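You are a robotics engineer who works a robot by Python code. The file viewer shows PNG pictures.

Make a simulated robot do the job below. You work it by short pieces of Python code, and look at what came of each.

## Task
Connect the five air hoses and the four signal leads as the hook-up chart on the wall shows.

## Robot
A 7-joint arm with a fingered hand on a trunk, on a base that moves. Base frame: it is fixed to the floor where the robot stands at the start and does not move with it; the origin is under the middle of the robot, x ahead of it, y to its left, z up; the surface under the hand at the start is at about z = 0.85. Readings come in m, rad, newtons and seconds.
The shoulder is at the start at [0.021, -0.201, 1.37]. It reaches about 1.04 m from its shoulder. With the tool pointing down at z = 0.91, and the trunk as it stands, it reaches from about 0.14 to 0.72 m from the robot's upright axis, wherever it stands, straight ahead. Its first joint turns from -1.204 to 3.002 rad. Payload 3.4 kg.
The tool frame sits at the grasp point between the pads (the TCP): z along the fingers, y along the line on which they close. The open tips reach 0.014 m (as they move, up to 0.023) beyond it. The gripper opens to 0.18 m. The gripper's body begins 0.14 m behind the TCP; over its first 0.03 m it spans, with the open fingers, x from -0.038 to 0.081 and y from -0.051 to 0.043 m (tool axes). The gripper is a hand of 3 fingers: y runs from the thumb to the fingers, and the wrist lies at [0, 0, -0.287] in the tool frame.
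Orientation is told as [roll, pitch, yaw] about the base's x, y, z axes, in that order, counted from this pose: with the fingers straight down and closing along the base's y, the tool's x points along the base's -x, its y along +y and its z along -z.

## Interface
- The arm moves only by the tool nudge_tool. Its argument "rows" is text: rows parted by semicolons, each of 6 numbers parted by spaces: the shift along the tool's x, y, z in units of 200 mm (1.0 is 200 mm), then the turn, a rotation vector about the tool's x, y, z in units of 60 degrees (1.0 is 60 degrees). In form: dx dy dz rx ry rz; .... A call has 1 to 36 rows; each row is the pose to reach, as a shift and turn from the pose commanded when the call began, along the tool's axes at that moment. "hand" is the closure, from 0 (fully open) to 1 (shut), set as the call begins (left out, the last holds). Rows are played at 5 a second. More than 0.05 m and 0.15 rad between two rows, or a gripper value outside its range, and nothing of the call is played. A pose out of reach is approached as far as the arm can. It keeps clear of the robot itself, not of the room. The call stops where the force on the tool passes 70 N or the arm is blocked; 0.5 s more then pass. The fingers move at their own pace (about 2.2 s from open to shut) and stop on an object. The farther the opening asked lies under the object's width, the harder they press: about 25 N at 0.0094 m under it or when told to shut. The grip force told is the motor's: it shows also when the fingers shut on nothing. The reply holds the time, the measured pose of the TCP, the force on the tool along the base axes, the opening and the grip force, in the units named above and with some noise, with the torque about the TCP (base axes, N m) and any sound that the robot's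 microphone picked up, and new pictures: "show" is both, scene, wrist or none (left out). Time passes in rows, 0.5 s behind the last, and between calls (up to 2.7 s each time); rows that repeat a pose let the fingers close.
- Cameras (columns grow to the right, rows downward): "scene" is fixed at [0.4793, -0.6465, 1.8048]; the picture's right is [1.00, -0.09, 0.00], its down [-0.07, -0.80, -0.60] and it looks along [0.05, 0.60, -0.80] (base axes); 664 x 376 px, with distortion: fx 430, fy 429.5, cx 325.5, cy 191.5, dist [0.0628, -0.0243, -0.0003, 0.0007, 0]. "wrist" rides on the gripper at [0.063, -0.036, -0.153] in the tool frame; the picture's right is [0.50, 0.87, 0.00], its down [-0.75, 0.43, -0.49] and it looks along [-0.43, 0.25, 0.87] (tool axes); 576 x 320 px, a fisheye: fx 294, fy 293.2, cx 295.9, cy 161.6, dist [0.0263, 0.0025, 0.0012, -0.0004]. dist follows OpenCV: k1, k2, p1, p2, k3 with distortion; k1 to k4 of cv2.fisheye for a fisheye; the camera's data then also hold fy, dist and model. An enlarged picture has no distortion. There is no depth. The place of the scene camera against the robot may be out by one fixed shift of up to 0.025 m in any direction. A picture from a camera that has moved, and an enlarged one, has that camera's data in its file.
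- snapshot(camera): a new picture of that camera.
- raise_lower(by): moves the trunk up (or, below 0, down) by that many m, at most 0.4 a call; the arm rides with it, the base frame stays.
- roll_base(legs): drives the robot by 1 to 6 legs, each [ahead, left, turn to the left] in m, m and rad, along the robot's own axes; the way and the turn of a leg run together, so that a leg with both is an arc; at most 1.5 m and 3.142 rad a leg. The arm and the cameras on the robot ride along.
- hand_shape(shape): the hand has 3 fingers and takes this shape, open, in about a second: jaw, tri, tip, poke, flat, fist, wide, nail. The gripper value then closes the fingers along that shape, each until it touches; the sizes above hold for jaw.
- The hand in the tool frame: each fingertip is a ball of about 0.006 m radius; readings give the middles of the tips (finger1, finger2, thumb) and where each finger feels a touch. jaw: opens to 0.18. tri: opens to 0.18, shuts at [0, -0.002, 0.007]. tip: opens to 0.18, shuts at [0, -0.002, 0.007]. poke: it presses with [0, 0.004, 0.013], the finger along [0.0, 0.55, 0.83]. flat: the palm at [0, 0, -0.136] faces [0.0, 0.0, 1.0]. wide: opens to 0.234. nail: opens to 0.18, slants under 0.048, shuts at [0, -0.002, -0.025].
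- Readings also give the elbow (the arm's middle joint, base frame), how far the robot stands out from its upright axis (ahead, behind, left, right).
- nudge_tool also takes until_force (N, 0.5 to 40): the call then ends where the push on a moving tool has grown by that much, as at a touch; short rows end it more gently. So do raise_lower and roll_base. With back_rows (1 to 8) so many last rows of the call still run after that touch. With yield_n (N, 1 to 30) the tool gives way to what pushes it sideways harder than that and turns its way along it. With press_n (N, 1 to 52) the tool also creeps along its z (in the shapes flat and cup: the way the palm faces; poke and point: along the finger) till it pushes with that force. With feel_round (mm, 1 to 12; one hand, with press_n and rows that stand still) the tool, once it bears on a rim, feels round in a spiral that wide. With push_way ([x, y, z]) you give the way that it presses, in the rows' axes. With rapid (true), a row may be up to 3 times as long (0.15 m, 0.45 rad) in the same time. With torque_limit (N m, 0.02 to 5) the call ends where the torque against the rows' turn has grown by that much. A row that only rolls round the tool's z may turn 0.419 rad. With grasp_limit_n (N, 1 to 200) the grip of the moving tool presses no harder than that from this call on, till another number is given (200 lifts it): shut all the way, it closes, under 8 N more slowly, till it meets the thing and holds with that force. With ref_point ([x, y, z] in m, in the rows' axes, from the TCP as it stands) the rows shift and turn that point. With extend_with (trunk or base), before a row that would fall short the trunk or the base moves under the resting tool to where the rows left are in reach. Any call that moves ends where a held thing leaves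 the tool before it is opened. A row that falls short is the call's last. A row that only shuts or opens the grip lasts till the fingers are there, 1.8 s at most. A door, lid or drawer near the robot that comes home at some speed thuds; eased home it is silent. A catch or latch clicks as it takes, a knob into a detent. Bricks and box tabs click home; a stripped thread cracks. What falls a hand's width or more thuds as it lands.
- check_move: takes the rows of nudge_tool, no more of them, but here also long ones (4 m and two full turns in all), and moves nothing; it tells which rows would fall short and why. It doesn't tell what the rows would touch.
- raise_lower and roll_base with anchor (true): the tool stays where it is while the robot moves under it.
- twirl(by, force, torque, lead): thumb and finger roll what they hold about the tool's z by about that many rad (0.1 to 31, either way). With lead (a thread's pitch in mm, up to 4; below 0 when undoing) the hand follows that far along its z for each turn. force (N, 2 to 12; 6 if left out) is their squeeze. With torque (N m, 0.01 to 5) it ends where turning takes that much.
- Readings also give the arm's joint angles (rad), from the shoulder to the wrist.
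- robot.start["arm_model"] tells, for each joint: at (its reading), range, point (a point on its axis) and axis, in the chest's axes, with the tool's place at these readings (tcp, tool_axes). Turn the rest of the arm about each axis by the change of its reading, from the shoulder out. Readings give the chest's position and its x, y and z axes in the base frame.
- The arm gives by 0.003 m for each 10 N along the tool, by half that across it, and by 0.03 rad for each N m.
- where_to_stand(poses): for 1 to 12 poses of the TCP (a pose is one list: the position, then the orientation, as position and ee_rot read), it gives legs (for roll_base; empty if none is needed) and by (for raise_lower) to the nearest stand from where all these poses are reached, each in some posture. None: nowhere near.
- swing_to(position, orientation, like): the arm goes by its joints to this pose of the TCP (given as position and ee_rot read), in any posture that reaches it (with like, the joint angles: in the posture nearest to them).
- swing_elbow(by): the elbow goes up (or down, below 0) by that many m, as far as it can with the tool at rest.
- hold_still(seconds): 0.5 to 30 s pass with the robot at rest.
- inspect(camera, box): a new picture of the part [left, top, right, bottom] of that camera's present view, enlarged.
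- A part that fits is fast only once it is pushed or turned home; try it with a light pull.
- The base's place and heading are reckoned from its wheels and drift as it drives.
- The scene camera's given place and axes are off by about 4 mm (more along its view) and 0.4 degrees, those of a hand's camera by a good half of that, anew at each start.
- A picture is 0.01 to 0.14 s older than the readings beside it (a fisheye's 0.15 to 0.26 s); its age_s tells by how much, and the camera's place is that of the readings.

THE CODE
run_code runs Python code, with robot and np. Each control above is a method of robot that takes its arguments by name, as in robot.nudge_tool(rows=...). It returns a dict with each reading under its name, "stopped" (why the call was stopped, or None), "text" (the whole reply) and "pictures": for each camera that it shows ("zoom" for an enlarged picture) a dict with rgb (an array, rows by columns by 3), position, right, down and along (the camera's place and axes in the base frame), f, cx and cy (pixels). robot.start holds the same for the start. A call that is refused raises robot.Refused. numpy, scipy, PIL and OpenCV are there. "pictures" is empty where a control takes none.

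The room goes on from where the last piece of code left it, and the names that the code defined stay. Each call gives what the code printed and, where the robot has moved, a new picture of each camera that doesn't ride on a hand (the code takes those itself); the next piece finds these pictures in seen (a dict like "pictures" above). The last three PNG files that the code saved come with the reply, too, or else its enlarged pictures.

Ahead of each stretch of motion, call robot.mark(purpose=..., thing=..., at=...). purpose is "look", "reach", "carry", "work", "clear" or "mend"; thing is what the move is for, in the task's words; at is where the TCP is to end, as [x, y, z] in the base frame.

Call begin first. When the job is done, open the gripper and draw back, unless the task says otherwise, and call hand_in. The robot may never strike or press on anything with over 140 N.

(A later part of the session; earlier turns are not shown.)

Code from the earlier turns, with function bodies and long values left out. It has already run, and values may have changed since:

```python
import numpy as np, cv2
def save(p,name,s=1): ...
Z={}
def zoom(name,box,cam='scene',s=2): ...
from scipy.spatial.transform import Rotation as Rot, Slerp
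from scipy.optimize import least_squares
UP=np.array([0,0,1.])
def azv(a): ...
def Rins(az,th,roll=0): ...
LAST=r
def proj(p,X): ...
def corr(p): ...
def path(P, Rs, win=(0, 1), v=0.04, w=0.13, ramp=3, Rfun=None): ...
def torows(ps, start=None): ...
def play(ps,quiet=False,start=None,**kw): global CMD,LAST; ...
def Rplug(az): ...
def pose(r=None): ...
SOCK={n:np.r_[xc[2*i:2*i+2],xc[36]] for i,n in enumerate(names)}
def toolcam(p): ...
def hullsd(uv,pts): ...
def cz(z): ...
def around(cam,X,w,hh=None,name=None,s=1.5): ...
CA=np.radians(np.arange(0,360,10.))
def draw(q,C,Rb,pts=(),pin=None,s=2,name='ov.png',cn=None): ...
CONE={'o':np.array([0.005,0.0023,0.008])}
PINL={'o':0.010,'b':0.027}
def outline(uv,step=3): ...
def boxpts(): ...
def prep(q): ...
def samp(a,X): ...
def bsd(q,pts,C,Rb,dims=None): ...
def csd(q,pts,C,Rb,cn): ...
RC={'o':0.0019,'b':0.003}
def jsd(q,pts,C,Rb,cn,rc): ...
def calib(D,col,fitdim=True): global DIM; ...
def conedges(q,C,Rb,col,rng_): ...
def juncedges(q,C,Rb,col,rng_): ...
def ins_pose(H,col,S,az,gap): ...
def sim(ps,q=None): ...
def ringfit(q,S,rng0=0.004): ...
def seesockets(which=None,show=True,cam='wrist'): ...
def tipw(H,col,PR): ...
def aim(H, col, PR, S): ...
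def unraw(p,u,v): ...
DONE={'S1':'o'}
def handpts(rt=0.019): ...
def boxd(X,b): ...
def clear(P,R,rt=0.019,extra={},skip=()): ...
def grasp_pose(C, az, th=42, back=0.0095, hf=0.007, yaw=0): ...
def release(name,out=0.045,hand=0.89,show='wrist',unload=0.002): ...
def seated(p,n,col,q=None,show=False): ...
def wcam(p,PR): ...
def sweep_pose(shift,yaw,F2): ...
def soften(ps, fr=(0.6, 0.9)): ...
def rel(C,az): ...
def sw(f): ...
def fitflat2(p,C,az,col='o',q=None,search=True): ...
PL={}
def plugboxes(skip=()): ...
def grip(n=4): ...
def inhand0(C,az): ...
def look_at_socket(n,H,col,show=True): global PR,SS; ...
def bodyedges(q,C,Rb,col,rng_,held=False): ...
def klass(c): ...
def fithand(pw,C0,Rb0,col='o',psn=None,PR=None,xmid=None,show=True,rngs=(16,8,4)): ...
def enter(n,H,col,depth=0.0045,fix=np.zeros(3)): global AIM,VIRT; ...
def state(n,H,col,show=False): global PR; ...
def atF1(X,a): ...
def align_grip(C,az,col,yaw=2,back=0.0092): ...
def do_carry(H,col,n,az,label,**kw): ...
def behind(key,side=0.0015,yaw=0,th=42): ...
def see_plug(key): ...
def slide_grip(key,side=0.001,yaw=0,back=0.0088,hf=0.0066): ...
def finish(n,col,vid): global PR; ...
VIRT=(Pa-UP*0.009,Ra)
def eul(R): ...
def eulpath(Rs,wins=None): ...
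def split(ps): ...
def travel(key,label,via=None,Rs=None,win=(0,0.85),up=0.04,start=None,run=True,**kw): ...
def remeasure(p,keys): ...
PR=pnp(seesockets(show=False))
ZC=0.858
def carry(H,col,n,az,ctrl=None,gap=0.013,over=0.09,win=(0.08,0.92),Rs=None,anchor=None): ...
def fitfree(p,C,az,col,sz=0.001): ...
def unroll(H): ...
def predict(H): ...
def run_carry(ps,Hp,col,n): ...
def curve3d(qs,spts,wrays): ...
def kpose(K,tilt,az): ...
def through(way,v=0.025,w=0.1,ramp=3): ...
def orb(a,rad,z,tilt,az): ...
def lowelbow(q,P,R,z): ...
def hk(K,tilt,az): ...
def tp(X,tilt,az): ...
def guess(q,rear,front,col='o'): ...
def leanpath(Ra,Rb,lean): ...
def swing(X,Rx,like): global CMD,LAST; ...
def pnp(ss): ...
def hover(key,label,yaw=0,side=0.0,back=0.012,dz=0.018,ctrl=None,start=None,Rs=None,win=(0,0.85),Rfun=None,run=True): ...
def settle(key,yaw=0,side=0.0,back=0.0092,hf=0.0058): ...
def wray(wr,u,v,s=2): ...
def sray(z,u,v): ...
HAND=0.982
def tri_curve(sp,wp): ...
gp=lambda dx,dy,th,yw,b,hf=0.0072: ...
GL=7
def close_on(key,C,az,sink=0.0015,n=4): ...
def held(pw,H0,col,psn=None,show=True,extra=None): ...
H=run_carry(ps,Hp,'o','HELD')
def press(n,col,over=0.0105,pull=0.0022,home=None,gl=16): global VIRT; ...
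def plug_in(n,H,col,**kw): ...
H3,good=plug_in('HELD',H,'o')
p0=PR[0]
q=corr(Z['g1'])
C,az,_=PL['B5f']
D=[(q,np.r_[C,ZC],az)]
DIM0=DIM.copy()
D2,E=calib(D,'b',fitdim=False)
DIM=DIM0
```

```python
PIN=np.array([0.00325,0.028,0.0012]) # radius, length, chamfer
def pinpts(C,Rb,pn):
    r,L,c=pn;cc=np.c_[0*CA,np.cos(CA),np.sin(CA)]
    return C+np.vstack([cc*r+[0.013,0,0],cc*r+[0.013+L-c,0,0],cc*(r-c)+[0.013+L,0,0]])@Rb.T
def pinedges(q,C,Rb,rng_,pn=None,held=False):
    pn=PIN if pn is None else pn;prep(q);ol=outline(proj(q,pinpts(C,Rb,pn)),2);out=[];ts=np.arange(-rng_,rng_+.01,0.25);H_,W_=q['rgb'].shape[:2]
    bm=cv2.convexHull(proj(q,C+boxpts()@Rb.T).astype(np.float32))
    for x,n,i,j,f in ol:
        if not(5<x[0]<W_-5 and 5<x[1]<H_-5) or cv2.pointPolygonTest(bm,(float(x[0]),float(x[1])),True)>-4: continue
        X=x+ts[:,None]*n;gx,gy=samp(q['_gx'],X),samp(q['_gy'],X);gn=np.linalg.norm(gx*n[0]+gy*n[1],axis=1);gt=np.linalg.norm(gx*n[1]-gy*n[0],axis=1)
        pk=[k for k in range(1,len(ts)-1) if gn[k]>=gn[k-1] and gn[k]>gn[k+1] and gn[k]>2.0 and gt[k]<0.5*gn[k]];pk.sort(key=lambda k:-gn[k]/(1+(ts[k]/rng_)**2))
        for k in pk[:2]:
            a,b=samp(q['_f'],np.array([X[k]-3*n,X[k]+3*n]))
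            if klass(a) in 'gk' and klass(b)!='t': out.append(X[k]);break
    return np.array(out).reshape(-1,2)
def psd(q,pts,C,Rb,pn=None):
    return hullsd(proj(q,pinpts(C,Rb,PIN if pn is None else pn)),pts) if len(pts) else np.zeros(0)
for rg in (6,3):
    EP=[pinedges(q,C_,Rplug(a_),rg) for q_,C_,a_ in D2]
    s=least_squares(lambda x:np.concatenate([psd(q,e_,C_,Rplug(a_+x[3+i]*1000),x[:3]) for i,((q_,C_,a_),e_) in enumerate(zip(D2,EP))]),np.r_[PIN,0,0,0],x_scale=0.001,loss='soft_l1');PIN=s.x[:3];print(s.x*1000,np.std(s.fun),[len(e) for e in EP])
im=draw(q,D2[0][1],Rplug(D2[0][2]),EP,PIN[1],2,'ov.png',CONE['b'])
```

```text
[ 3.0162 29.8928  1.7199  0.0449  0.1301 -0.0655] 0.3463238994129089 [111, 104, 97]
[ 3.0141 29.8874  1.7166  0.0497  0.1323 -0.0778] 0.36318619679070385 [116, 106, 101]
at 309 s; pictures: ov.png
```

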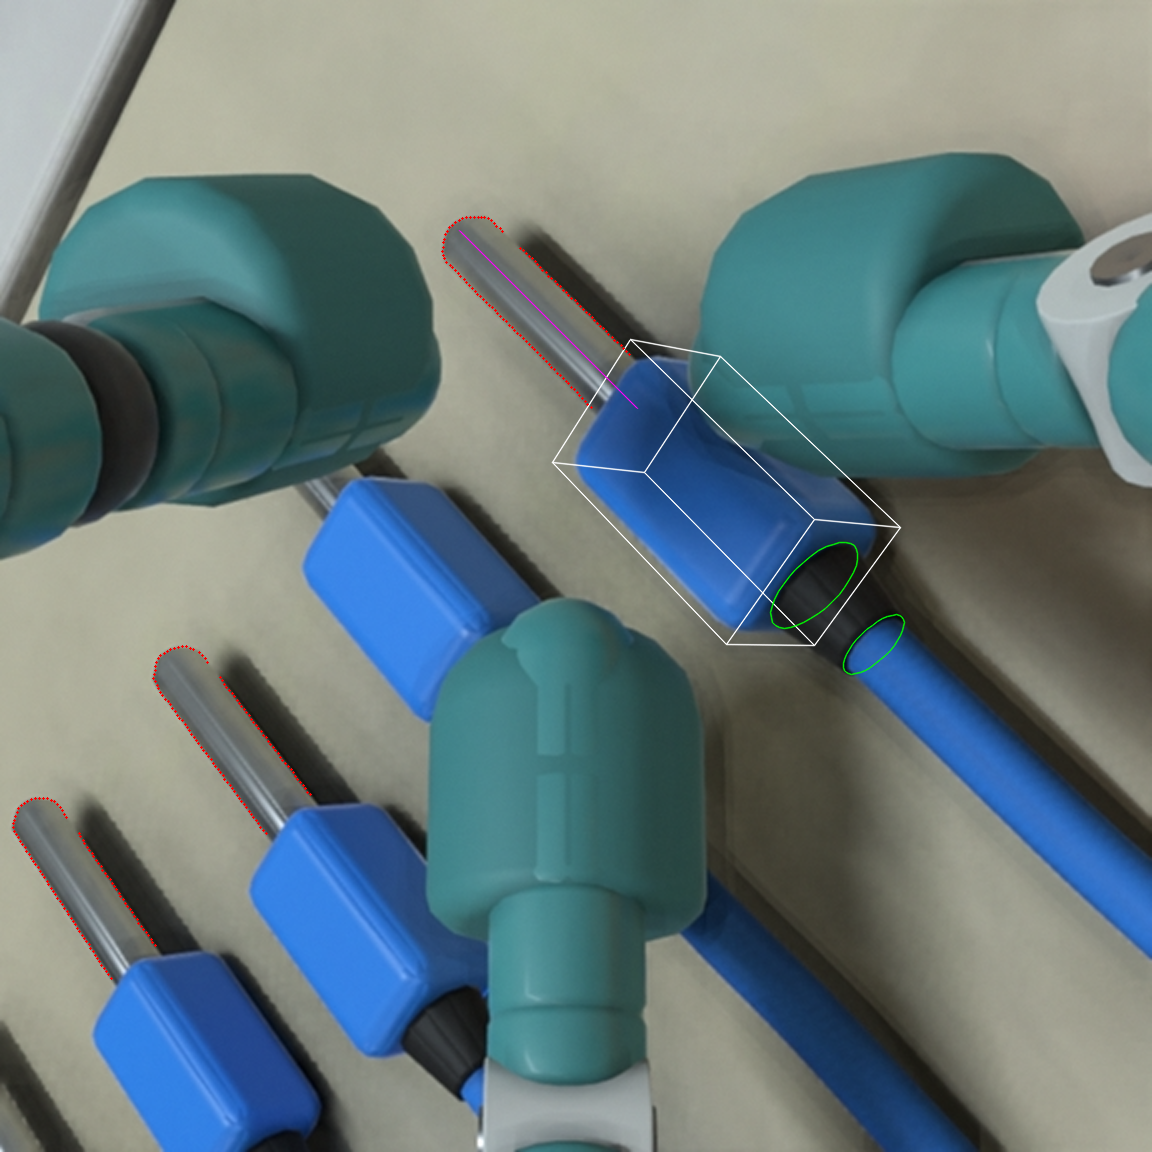

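```python
PINL['b']=0.030
def fithand(pw,C0,Rb0,col='o',psn=None,PR=None,xmid=None,show=True,rngs=(16,8,4)):
    qw=toolcam(pw);C,Rb=C0.copy(),Rb0.copy();pp=np.zeros((0,2))
    for it,rg in enumerate(rngs+((10,4) if col=='b' else ())):
        r2=rg if it<3 else 4
        bp=bodyedges(qw,C,Rb,col,r2,True);cp=conedges(qw,C,Rb,col,r2);jp=juncedges(qw,C,Rb,col,r2)
        if it>=3: pp=pinedges(qw,C,Rb,rg if it>3 else 16)
        def res(x):
            R_=Rot.from_rotvec(x[3:6]*30).as_matrix()@Rb;dr=Rot.from_matrix(Rb0.T@R_).as_rotvec()
            return np.concatenate([bsd(qw,bp,x[:3],R_)/1.5,csd(qw,cp,x[:3],R_,CONE[col])/1.5,jsd(qw,jp,x[:3],R_,CONE[col],RC[col])/1.5,psd(qw,pp,x[:3],R_)/1.5,(x[:3]-C0)/0.01,dr[1:]/0.2,np.full(9,dr[0]/0.09)])
        s=least_squares(res,np.r_[C,0,0,0],x_scale=0.001,loss='soft_l1');C=s.x[:3];Rb=Rot.from_rotvec(s.x[3:6]*30).as_matrix()@Rb
    K=Rb[:,0]*(0.013+PINL[col])
    print('C',(C*1000).round(1),'th %.1f yaw %.1f roll %.1f'%(np.degrees(np.arctan2(-Rb[1,0],Rb[2,0])),np.degrees(np.arcsin(Rb[0,0])),np.degrees(np.arcsin(Rb[0,2]))),'tip',((C+K)*1000).round(1),'rms %.2f'%np.std(s.fun),len(bp),len(cp),len(jp),len(pp))
    if show: draw(qw,C,Rb,(bp,cp,jp,pp),PINL[col],1.4,'ov.png',CONE[col])
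    return C,Rb
def gz(col): return zoom('g2',[255,100,345,190] if col=='o' else [240,75,345,180],'wrist',1.0)
def close_on(key,C,az,sink=0.0015,n=4):
    col=PL[key][2];P,R=pose();r=play([(P-UP*sink,R)]*n,hand=HAND,grasp_limit_n=GL,start=(P,R),show='wrist',quiet=True);print('grip',r['gripper_force'],r['width'],r['force'],r['fingertips'],r.get('touch'))
    gz(col);H0=inhand0(C,az);H=held(Z['g2'],(np.array([0.0012,0.0008,0.0108])*0.7+0.3*H0[0],H0[1]),col,show=True)
    if r['gripper_force']>4 and r.get('touch') and all(t is not None for t in r['touch'][:2]): PL.pop(key)
    return H
def look_at_socket(n,H,col,show=True):
    global PR,SS
    gz(col);SS=seesockets(show=False);PR=pnp(SS);H=held(Z['g2'],H,col,show=show);t,d=tipw(H,col,PR);print('tip-'+n,((t-SOCK[n])*1000).round(1),'dir',d.round(3));return H
def state(n,H,col,show=False):
    global PR
    gz(col);PR=pnp(seesockets(show=False));H=held(Z['g2'],H,col,show=show);t,d=tipw(H,col,PR);print('tip-'+n,((t-SOCK[n])*1000).round(1),'dir',d.round(3));return H,(t-SOCK[n])[2]
H=settle('B5f',yaw=0,side=-0.0005,back=0.0082,hf=0.0058)
```

```text
g1 4.27 times; it has an f, cx and cy of its own 1255.4 269.0 340.8 (576, 576, 3)
flank [[-8.2, -16.4, 5.9], [-8.9, 15.0, 7.0], [10.3, -0.6, 25.9]] az 96.8 0.48 133 [[0.0145, 0.0112, 0.0132], [-0.0146, 0.0109, 0.0141], None] [0.1, -0.8, 2.5]
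grip 7.2 0.0119 [0.0, -0.5, 2.1] [[0.0105, 0.0046, 0.0072], [-0.0109, 0.0053, 0.0063], [-0.001, -0.0068, 0.0059]] [[0.0067, 0.0055, 0.0057], [-0.0071, 0.0049, 0.0064], [-0.0007, -0.0044, 0.0082]]
g2 5.28 times; it has an f, cx and cy of its own 1553.3 306.5 476.9 (576, 576, 3)
C [ 0.5  0.3 12.5] th 41.9 yaw 0.3 roll 0.6 tip [  0.8 -28.4  44.5] rms 0.41 40 55 29 101
depth votes [2.2 1.9 2.3] -> 2.2 C [-0.3  0.9 14.4] tips [[-7.8, -10.8, 2.2], [-9.1, 10.6, 2.0], [-1.2, 0.8, 11.4]]
at 312 s; pictures: scene, g1.png, g2.png, ov.png
```

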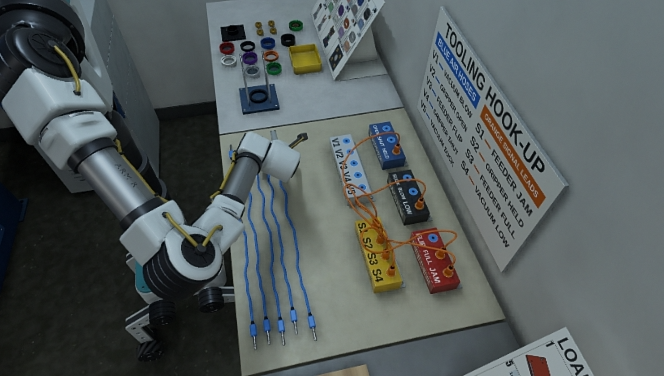

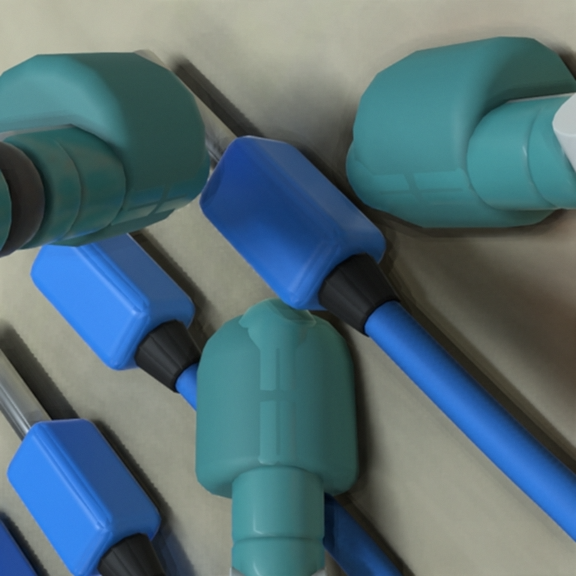

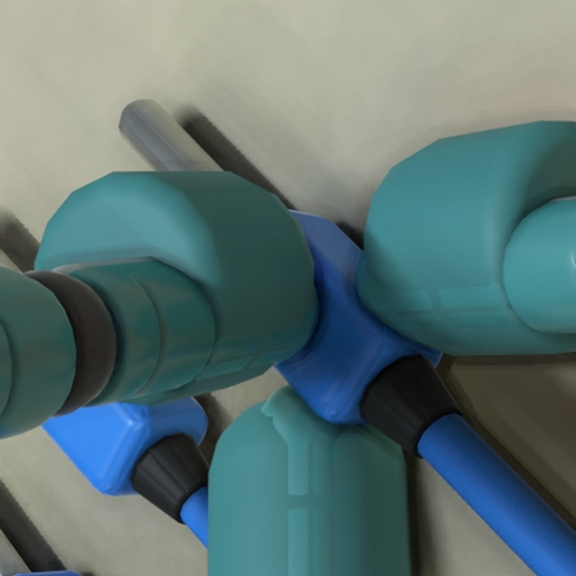

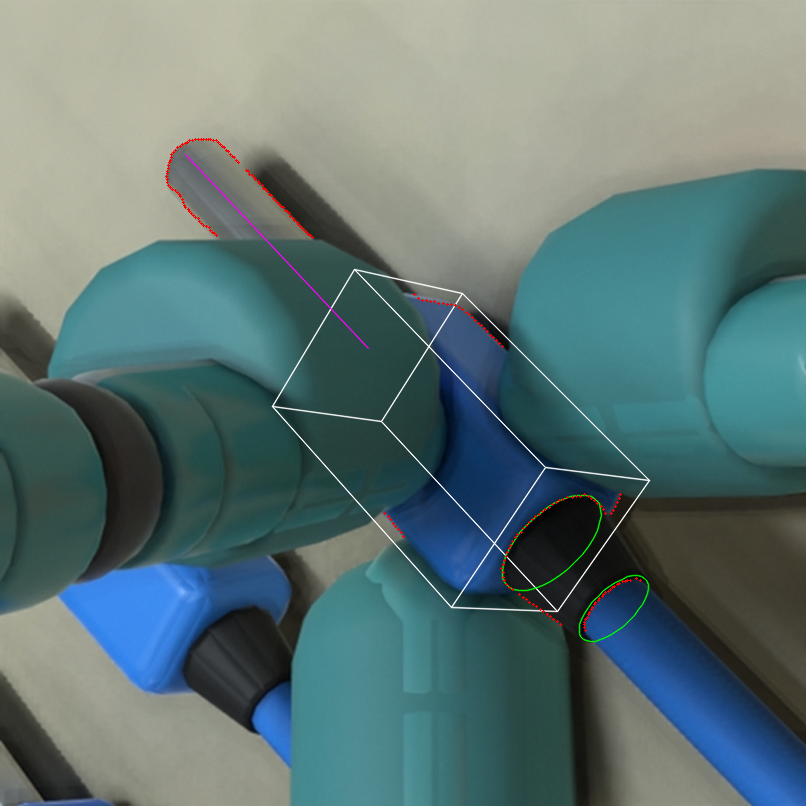

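```python
Hp=predict(H);P,R=pose()
Pi,Ri=ins_pose(Hp,'b',SOCK['V5'],-55,0.013);Xh=Pi+np.array([0.003,0.004,0.085])
ps=path([P,P+[0.01,-0.035,0.11],np.array([0.55,0.12,1.10]),Xh+[-0.02,0.015,0.04],Xh],None,win=(0.1,0.88),v=0.04,w=0.13,Rfun=eulpath([R,Ri]))
s_=sim(ps);print(np.c_[s_,[x[0] for x in ps]][::2].round(2));t=robot.check_move(rows=torows(ps)[0])['text'];print(t,min(clear(*x,0.011,plugboxes()) for x in ps))
if 'every row' in t and s_[:,5].max()<-0.25:
    robot.mark(purpose='carry',thing='air hose plug to V5',at=(Pi-UP*0.043).round(4).tolist())
    r=play(ps,show='wrist');save(r['pictures']['wrist'],'w.png',2)
    z=zoom('z1',[270,120,440,345],'scene',2);Hp=look_at_socket('V5',Hp,'b')
    save(r['pictures']['wrist'],'w.png',2);save(Z['z1'],'z1.png',2)
```

```text
[[ 0.72  1.   -1.37  2.12  1.38 -0.61  2.49  0.    0.3  -0.29  1.19  0.44  0.22  0.88]
 [ 0.82  1.08 -1.31  2.2   1.5  -0.72  2.5   0.    0.3  -0.31  1.23  0.45  0.2   0.94]
 [ 1.03  1.05 -1.28  2.2   1.54 -1.06  2.59  0.    0.33 -0.3   1.26  0.49  0.17  0.99]
 [ 1.2   0.94 -1.31  2.16  1.53 -1.35  2.63  0.    0.37 -0.27  1.28  0.52  0.15  1.02]
 [ 1.33  0.82 -1.37  2.1   1.48 -1.58  2.64  0.    0.4  -0.23  1.3   0.54  0.13  1.04]
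 [ 1.41  0.71 -1.46  2.05  1.4  -1.76  2.62  0.    0.43 -0.19  1.32  0.57  0.12  1.06]
 [ 1.47  0.62 -1.57  2.02  1.27 -1.89  2.59  0.    0.44 -0.16  1.33  0.6   0.1   1.07]
 [ 1.49  0.56 -1.73  1.96  1.08 -1.95  2.52  0.    0.45 -0.13  1.33  0.63  0.08  1.06]
 [ 1.47  0.56 -1.78  1.89  1.   -1.88  2.46  0.    0.45 -0.14  1.33  0.66  0.06  1.04]]
every row is in reach
fingertips at the last pose, as now bent (base frame): [[0.674, 0.064, 1.039], [0.656, 0.052, 1.04], [0.659, 0.066, 1.033]] (np.float64(19.9), 'B4f')
time: 315.8 | position: [0.6613, 0.0628, 1.0425] | ee_rot: [0.662, -0.013, -2.536] | force: [-0.1, 0.6, -0.5] | torque: [0.03, 0.03, 0.02] | width: 0.009 | gripper_force: 7.4 | fingertips: [[0.0105, 0.0046, 0.0072], [-0.0111, 0.0042, 0.0072], [-0.0004, -0.0041, 0.0049]] | touch: [[0.0075, 0.0045, 0.0074], [-0.0067, 0.004, 0.0074], [0.0004, -0.0012, 0.0091]] | joint angles: [1.604, 0.529, -1.929, 1.895, 1.11, -1.794, 2.531] | joints allow a turn about the tool's z of: [0.524, -5.585]
  n 17 err [ 1.4722 -1.6296  0.1206] [-0.2207  0.347  -0.2852] stopped None
z1 1.68 times; it has an f, cx and cy of its own 723.3 282.7 120.1 (377, 664, 3)
g2 5.28 times; it has an f, cx and cy of its own 1553.3 306.5 476.9 (576, 576, 3)
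pnp [-1.5  3.7 -0.6  0.5  1.2 -1. ] rms 0.74 ['V4', 'V5', 'LOW'] dP [-3.2 -0.7  2.1]
C [ 1.5  0.9 13.9] th 45.2 yaw 4.0 roll 0.7 tip [  4.5 -29.6  44.1] rms 0.62 42 76 13 167
depth votes [2.2 3.6 1.9] -> 2.4 C [ 0.7  1.6 16.1] tips [[-7.7, -10.3, 4.3], [-8.9, 11.2, 4.3], [-3.9, 0.9, 11.9]]
tip-V5 [ 0.9  7.9 98.5] dir [-0.024  0.135 -0.991]
at 316 s; pictures: scene, ov.png, w.png, z1.png
```

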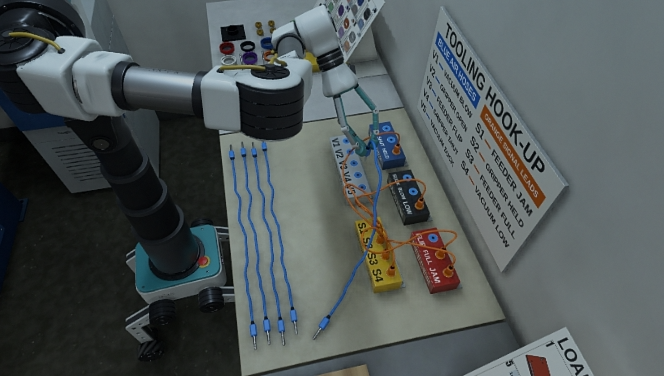

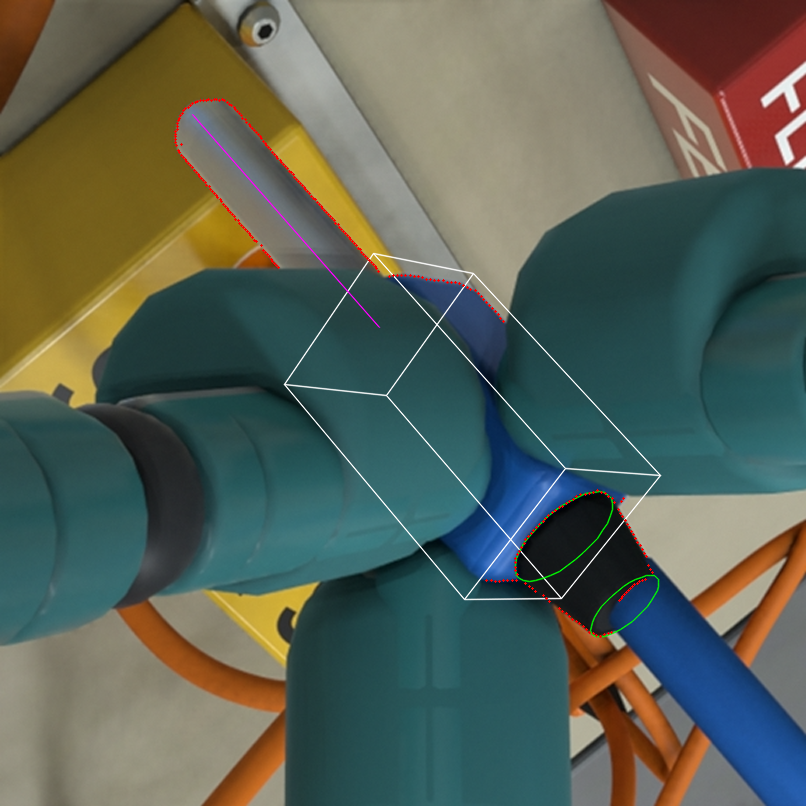

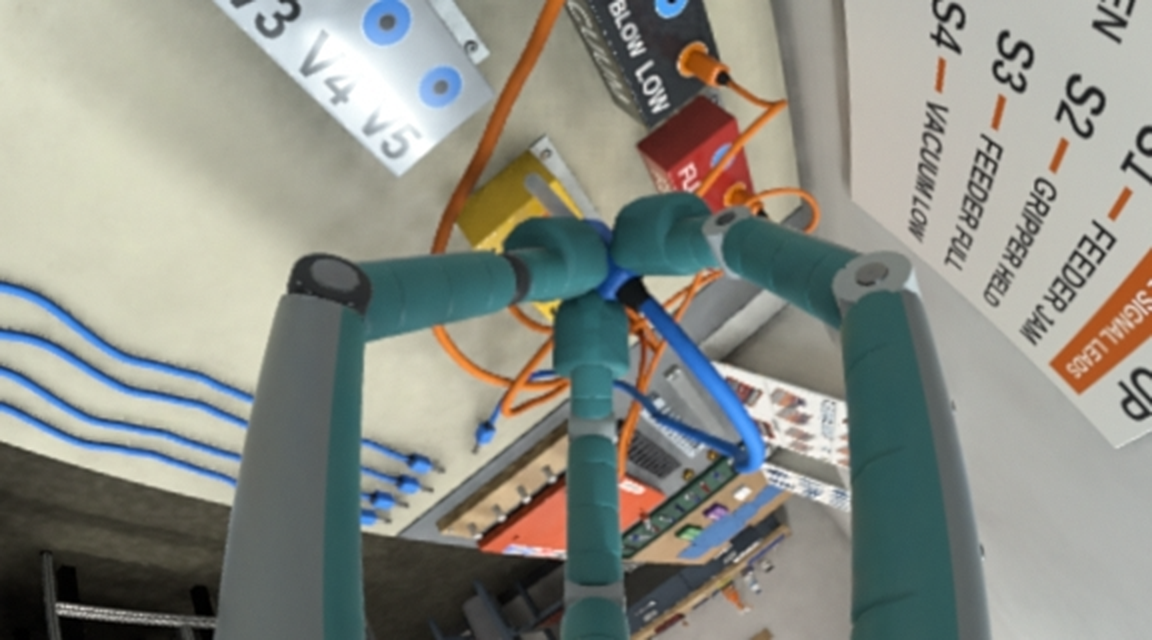

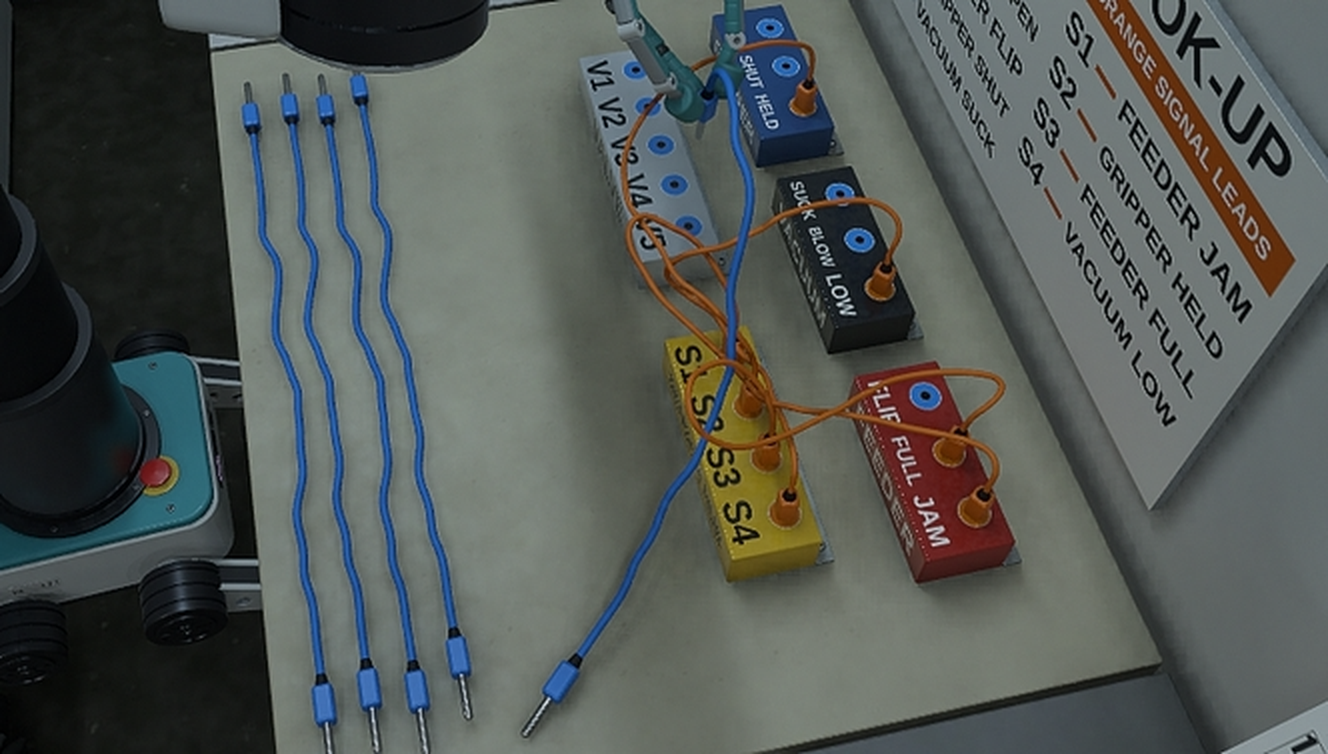

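```python
wr=corr(LAST['pictures']['wrist']);qs=corr(Z['z1'])
tri_curve([(700,65),(655,100),(636,128),(625,165),(626,200),(636,222),(660,262)],[(555,3),(530,55),(500,115),(470,175),(445,230),(436,290),(445,345)])
print(SOCK['V5'],SOCK['V4'],SOCK['V3'])
```

```text
(555, 3) []
(530, 55) []
(500, 115) [([0.665, 0.107, 1.012], np.float64(0.1))]
(470, 175) [([0.65, 0.095, 1.011], np.float64(0.0))]
(445, 230) [([0.635, 0.083, 1.01], np.float64(0.0)), ([0.629, 0.004, 0.922], np.float64(0.0))]
(436, 290) [([0.621, 0.063, 1.008], np.float64(0.0)), ([0.612, 0.012, 0.96], np.float64(0.0))]
(445, 345) [([0.609, 0.035, 1.006], np.float64(0.0)), ([0.605, 0.019, 0.993], np.float64(0.0))]
[0.6638 0.0511 0.8919] [0.6586 0.0945 0.8919] [0.6536 0.138  0.8919]
at 316 s; pictures: none, as the robot has not moved
```

```python
P,R=pose();Hq=unroll(Hp);Pi,Ri=ins_pose(Hq,'b',SOCK['V5'],-55,0.011);Pi=Pi+(P-PR[0])
ps=soften(path([P,np.r_[Pi[:2],P[2]-0.03],Pi],[R,Ri],win=(0,0.8),v=0.025,w=0.12,ramp=2),(0.85,));print(min(clear(*x,0.011) for x in ps))
H=run_carry(ps,Hp,'b','V5');save(LAST['pictures']['wrist'],'w2.png',2)
```

```text
(np.float64(40.1), 'V')
time: 317.5 | position: [0.6586, 0.0633, 0.9527] | ee_rot: [0.792, -0.067, -2.527] | force: [-0.2, 0.0, -0.9] | torque: [0.0, 0.02, 0.01] | width: 0.0096 | gripper_force: 7.2 | fingertips: [[0.0108, 0.0039, 0.007], [-0.0111, 0.0042, 0.0072], [-0.0004, -0.0041, 0.0049]] | touch: [[0.0075, 0.0046, 0.0067], [-0.0066, 0.0038, 0.0074], [0.0001, -0.0021, 0.0088]] | joint angles: [1.47, 0.398, -2.07, 1.744, 0.986, -1.775, 2.59] | joints allow a turn about the tool's z of: [0.698, -5.76]
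  n 6 err [-1.9442  0.1641  1.0624] [-0.0845 -0.3221  0.2094] stopped None
g2 5.28 times; it has an f, cx and cy of its own 1553.3 306.5 476.9 (576, 576, 3)
pnp [-0.7  0.9  0.7 -0.5  3.5  0.1] rms 0.47 ['V4', 'V5', 'BLOW', 'LOW', 'FLIP'] dP [-0.6 -1.   0.4]
C [ 1.   1.  15.5] th 46.0 yaw 3.9 roll 1.6 tip [  3.9 -29.9  45.3] rms 0.48 43 76 29 99
depth votes [2.2 1.9 0.5] -> 1.2 C [ 0.6  1.3 16.5] tips [[-7.8, -10.7, 5.3], [-9.3, 11.2, 4.4], [-4.2, 1.0, 12.1]]
tip-V5 [ 0.6 -0.  10. ] dir [-0.003  0.006 -1.   ]
at 317 s; pictures: scene, ov.png, h2.png, w2.png
```

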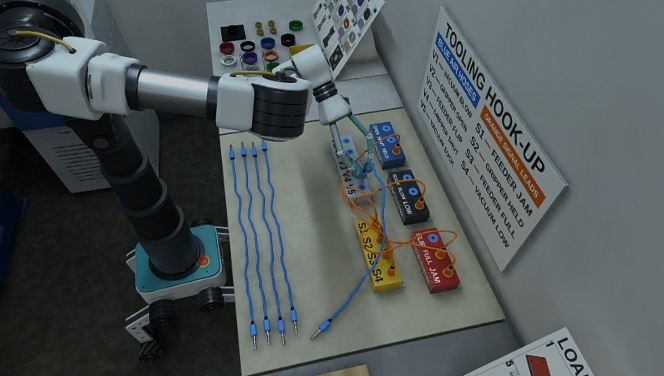

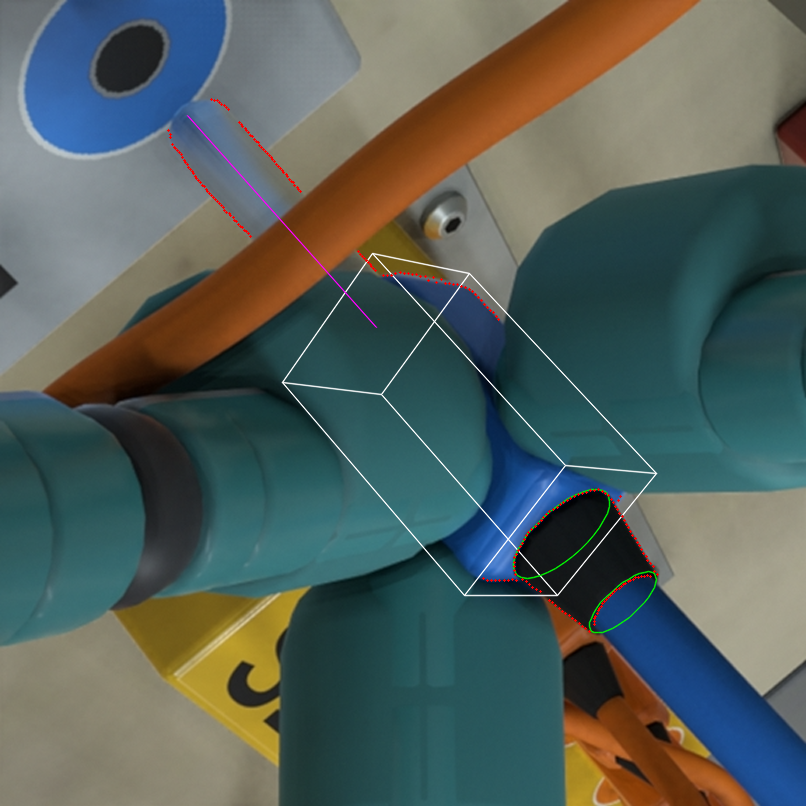

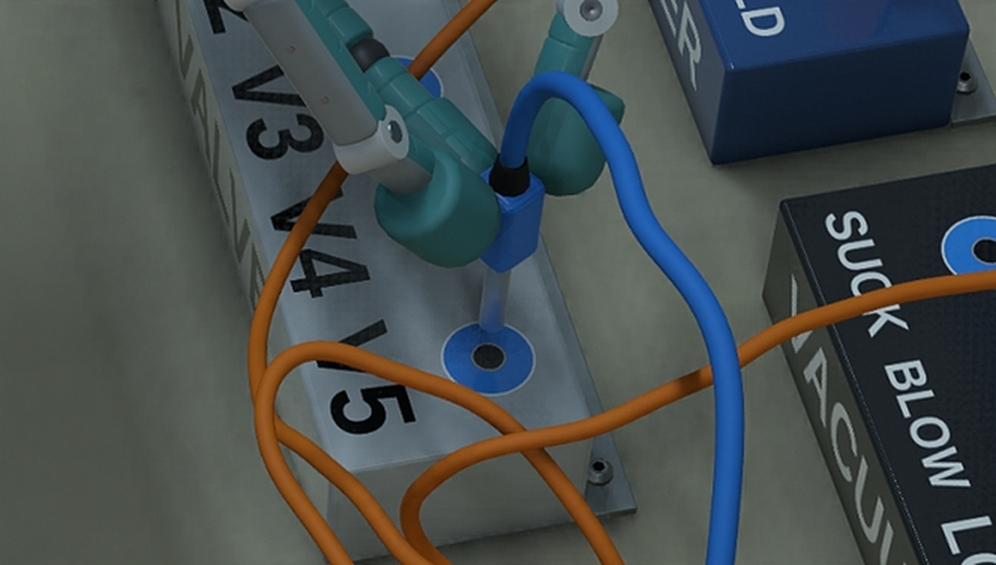

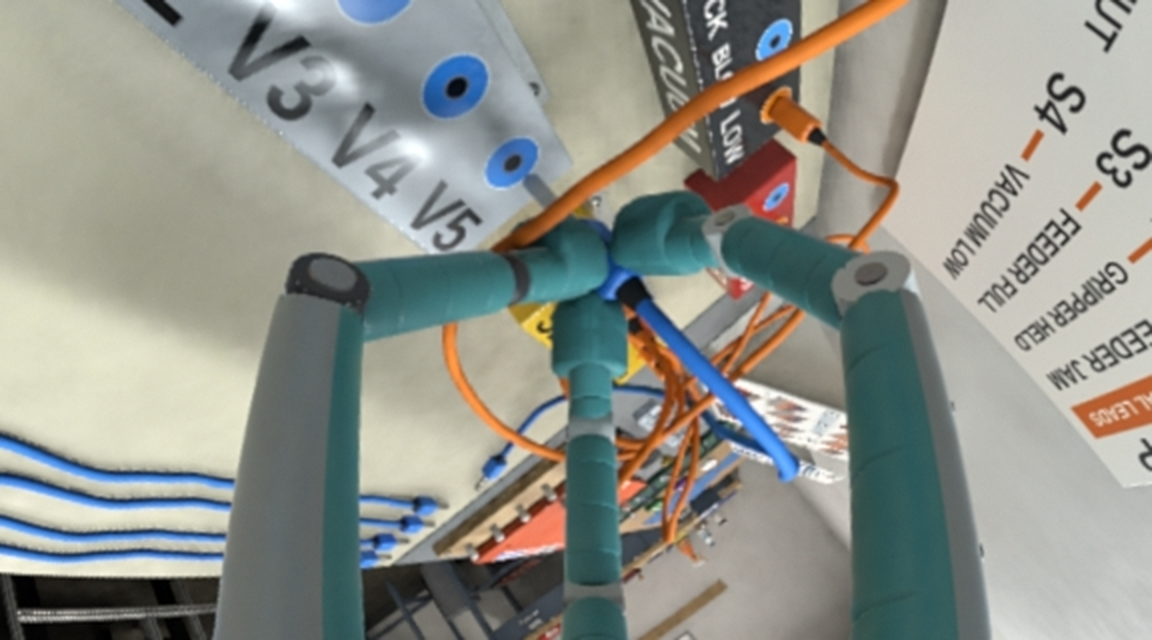

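```python
q=corr(Z['h2']);f=ringfit(q,SOCK['V5']);print('ring',f);t,d=tipw(H,'b',PR);print('predicted tip px',proj(q,t)[0]*1.5,'ring px',proj(q,SOCK['V5'])[0]*1.5)
def enter_b(n,H,depth=0.02,uf=4.0,step=0.0028):
    global AIM,VIRT
    Pa,Ra,gap=aim(H,'b',PR,SOCK[n]);AIM=(Pa,Ra)
    zs=[gap-0.003]+list(np.arange(min(gap-0.006,0.004),-depth,-step))+[-depth]
    robot.mark(purpose='work',thing='air hose plug into '+n,at=(Pa-UP*PINL['b']).round(4).tolist())
    kw=dict(until_force=uf) if uf else {}
    r=play([(Pa+UP*z,Ra) for z in zs],start=PR,quiet=True,show='wrist',**kw);VIRT=(Pa+UP*zs[-1],Ra)
    print('enter: force',r['force'],'heard',r.get('heard'),'stopped',r['stopped'],r['fingertips']);return r
r=enter_b('V5',H);H3,dz=state('V5',H,'b',show=True);around('scene',SOCK['V5']+UP*0.03,90,name='h2',s=1.5)
```

```text
ring (array([0.6637, 0.0507]), np.float64(0.011398285931266296), 52)
predicted tip px [492.8706 331.6742] ring px [487.5797 356.6221]
enter: force [-0.2, -1.5, 0.5] heard None stopped stopped in row 10: the force on the tool changed by as much as was asked; the commanded pose now lies on the row's line, as far along as the tool got [[0.0112, 0.005, 0.0073], [-0.0111, 0.0042, 0.0072], [0.0004, -0.0031, 0.0038]]
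g2 5.28 times; it has an f, cx and cy of its own 1553.3 306.5 476.9 (576, 576, 3)
pnp [-2.   0.2  2.1 -0.9  4.4  2. ] rms 0.53 ['V3', 'V4', 'V5', 'BLOW', 'LOW', 'S2', 'FLIP'] dP [-1.  -1.9 -1.3]
C [ 0.6  2.5 15.3] th 41.0 yaw 2.2 roll 2.0 tip [  2.2 -25.7  47.7] rms 0.61 32 76 29 20
depth votes [ 2.2  1.  -0.2] -> 0.6 C [ 0.4  2.7 15.8] tips [[-7.5, -11.0, 4.2], [-7.9, 11.3, 4.1], [-5.2, 0.2, 12.2]]
tip-V5 [  1.6  -3.8 -10.9] dir [ 0.023 -0.09  -0.996]
at 320 s; pictures: scene, g2.png, ov.png, h2.png
```

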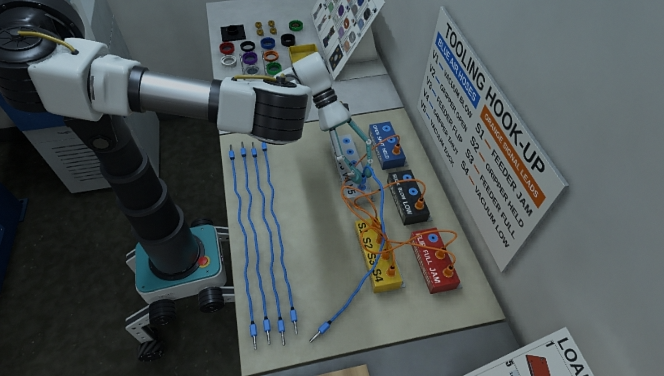

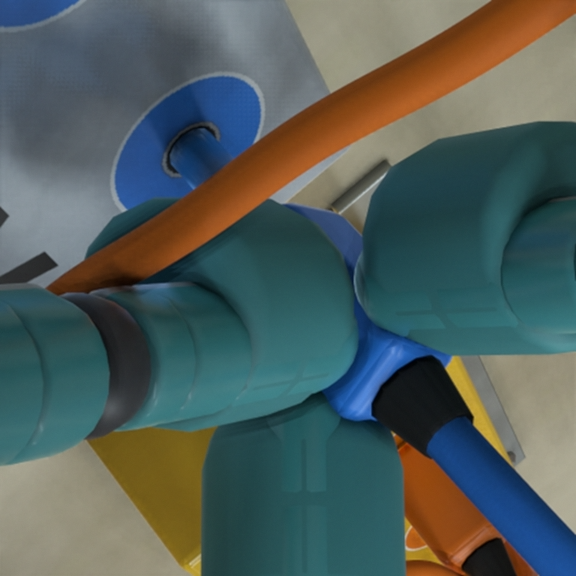

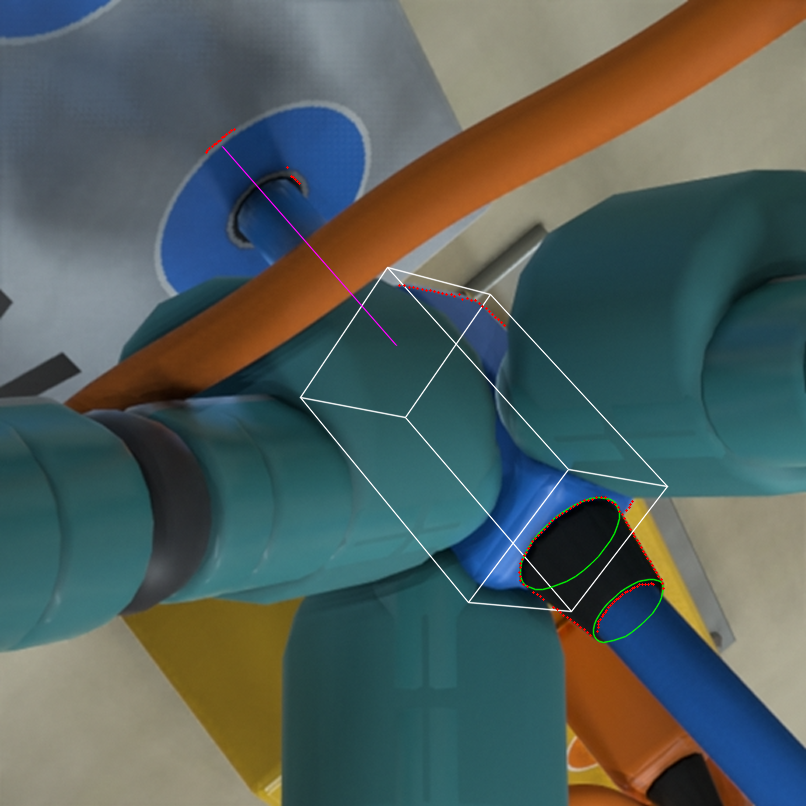

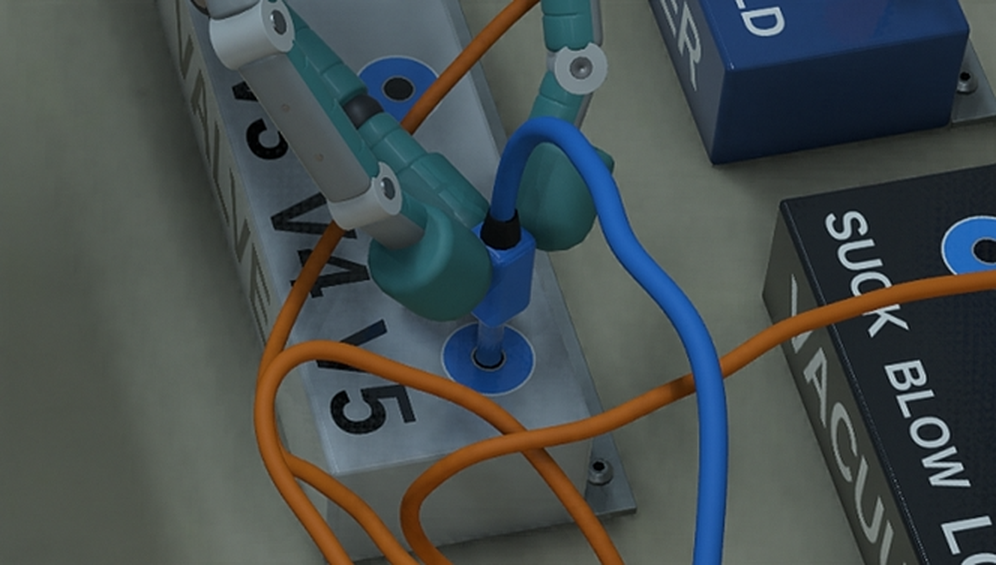

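```python
def standing(n,H):
    # plug's middle (world) for a pin that is in the socket
    Cw=PR[0]+PR[1]@H[0];Rw=PR[1]@H[1];return Cw,Rw
Cw,Rw=standing('V5',H3);print((Cw-SOCK['V5'])*1000)
def regrip_pose(Cw,a,th=37,h=-0.003,st=-0.0075,r=0.0167):
    R=Rins(a,th);X=Cw+(-UP)*st+(-azv(a))*h;return X-R@np.array([0,r/2,0.007]),R
a=np.degrees(np.arctan2(-Rw[1,2],-Rw[0,2]));print(a)
G,RG=regrip_pose(np.r_[(Cw[:2]+SOCK['V5'][:2])/2,Cw[2]],a);print((G-PR[0])*1000,np.degrees(Rot.from_matrix(RG@PR[1].T).as_rotvec()))
robot.mark(purpose='work',thing='air hose plug in V5',at=G.round(4).tolist())
r=play([PR],start=PR,hand=0.885,quiet=True);print(r['width'],r['force'])
if r['width']>0.018:
    ps=path([PR[0],G],[PR[1],RG],v=0.005,w=0.08,ramp=1);r=play(ps,start=PR,quiet=True,show='wrist');print(len(ps),r['force'],r.get('touch'))
    gz('b');PR=pnp(seesockets(show=False));around('scene',SOCK['V5']+UP*0.03,90,name='h2',s=1.5)
    Hs=fithand(Z['g2'],PR[1].T@(Cw-PR[0]),PR[1].T@np.c_[-UP,np.cross(-azv(a),-UP),-azv(a)],'b',rngs=(16,8,4));T=np.array(LAST['fingertips']);print(((T-Hs[0])@Hs[1]*1000).round(1),(PR[0]+PR[1]@Hs[0]-SOCK['V5'])*1000)
```

```text
[ 0.5702  0.0831 31.8957]
-56.31939675276283
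[ 2.7315 -4.4264 -0.9835] [ 9.6784  1.6815 -1.9223]
0.0221 [-0.1, -0.9, 0.6]
3 [-0.1, 0.1, 0.3] None
g2 5.28 times; it has an f, cx and cy of its own 1553.3 306.5 476.9 (576, 576, 3)
pnp [-2.3  1.4  1.5 -1.5  6.2  2.4] rms 0.56 ['V3', 'V4', 'V5', 'BLOW', 'LOW', 'S1'] dP [-1.8 -1.7 -0.4]
C [-0.4  3.1 12.5] th 39.3 yaw 0.3 roll -0.3 tip [ -0.2 -24.1  45.8] rms 0.64 147 75 30 30
[[ -8.1 -15.7  -0.7]
 [ -7.8  13.7   0.3]
 [  7.3  -1.   18.6]] [ 0.6393 -1.4936 32.1853]
at 322 s; pictures: scene, g2.png, h2.png, ov.png
```

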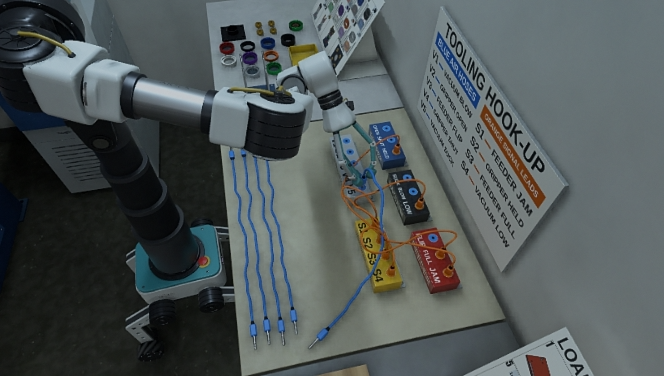

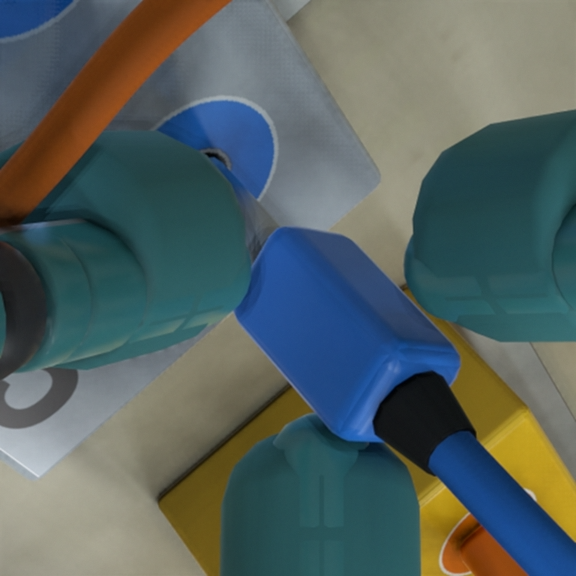

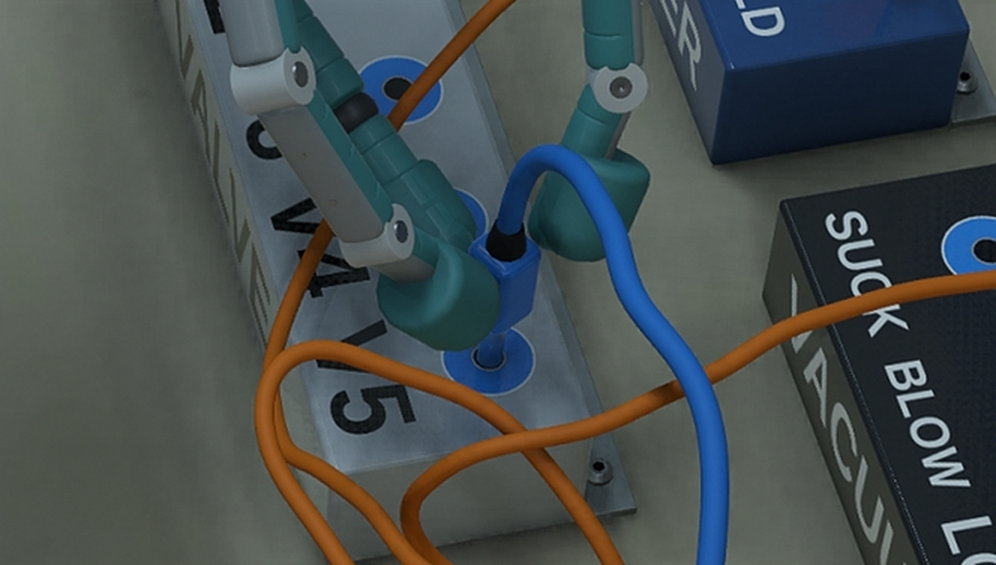

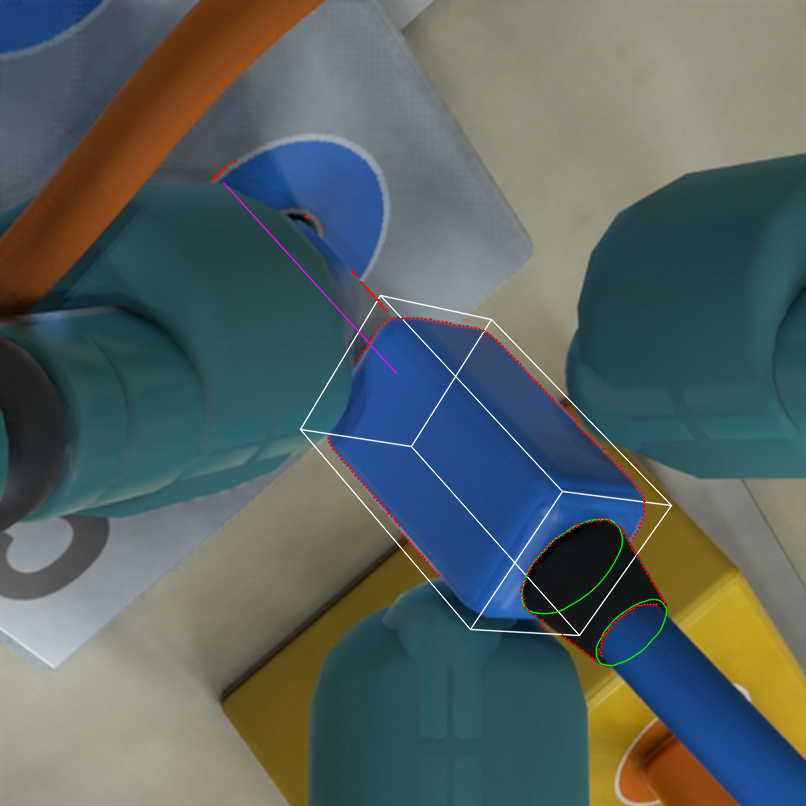

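```python
P0,R0h=PR;av=azv(a)
r=play([(P0+av*0.0018,R0h)],start=PR,quiet=True);S0=(P0+av*0.0018,R0h)
ps=[S0]*2+[(P0+av*0.0003-UP*z,R0h) for z in np.arange(0.002,0.0181,0.004)]
r=play(ps,start=S0,hand=HAND,grasp_limit_n=20,quiet=True,show='wrist');VIRT=ps[-1];print(r['force'],r['gripper_force'],r['width'],r.get('heard'),r['stopped'],r['fingertips'])
H3,dz=state('V5',(Hs[0]+[0,-0.001,0],Hs[1]),'b',show=True);print((PR[0]-VIRT[0])*1000)
```

```text
[-2.7, 1.9, 8.6] 18.1 0.0102 None None [[0.0088, 0.0048, 0.0062], [-0.0117, 0.0057, 0.0073], [-0.0003, -0.0013, 0.0033]]
g2 5.28 times; it has an f, cx and cy of its own 1553.3 306.5 476.9 (576, 576, 3)
pnp [-2.1  2.4  0.6  1.2  3.3 -0.6] rms 0.77 ['V3', 'V4', 'BLOW', 'LOW', 'S1', 'FLIP'] dP [-2.5 -1.   0.3]
C [-0.9  3.2 11.9] th 39.5 yaw 0.4 roll -0.3 tip [ -0.6 -24.2  45.1] rms 0.07 0 10 0 0
depth votes [2.2 1.4 1.8] -> 1.8 C [-1.5  3.7 13.5] tips [[-6.2, -10.4, 3.7], [-6.1, 10.1, 2.4], [-4.7, -1.3, 10.3]]
tip-V5 [ -0.3   0.9 -24.1] dir [-0.009  0.043 -0.999]
[-0.3485  2.2294  5.0625]
at 325 s; pictures: scene, g2.png, ov.png
```

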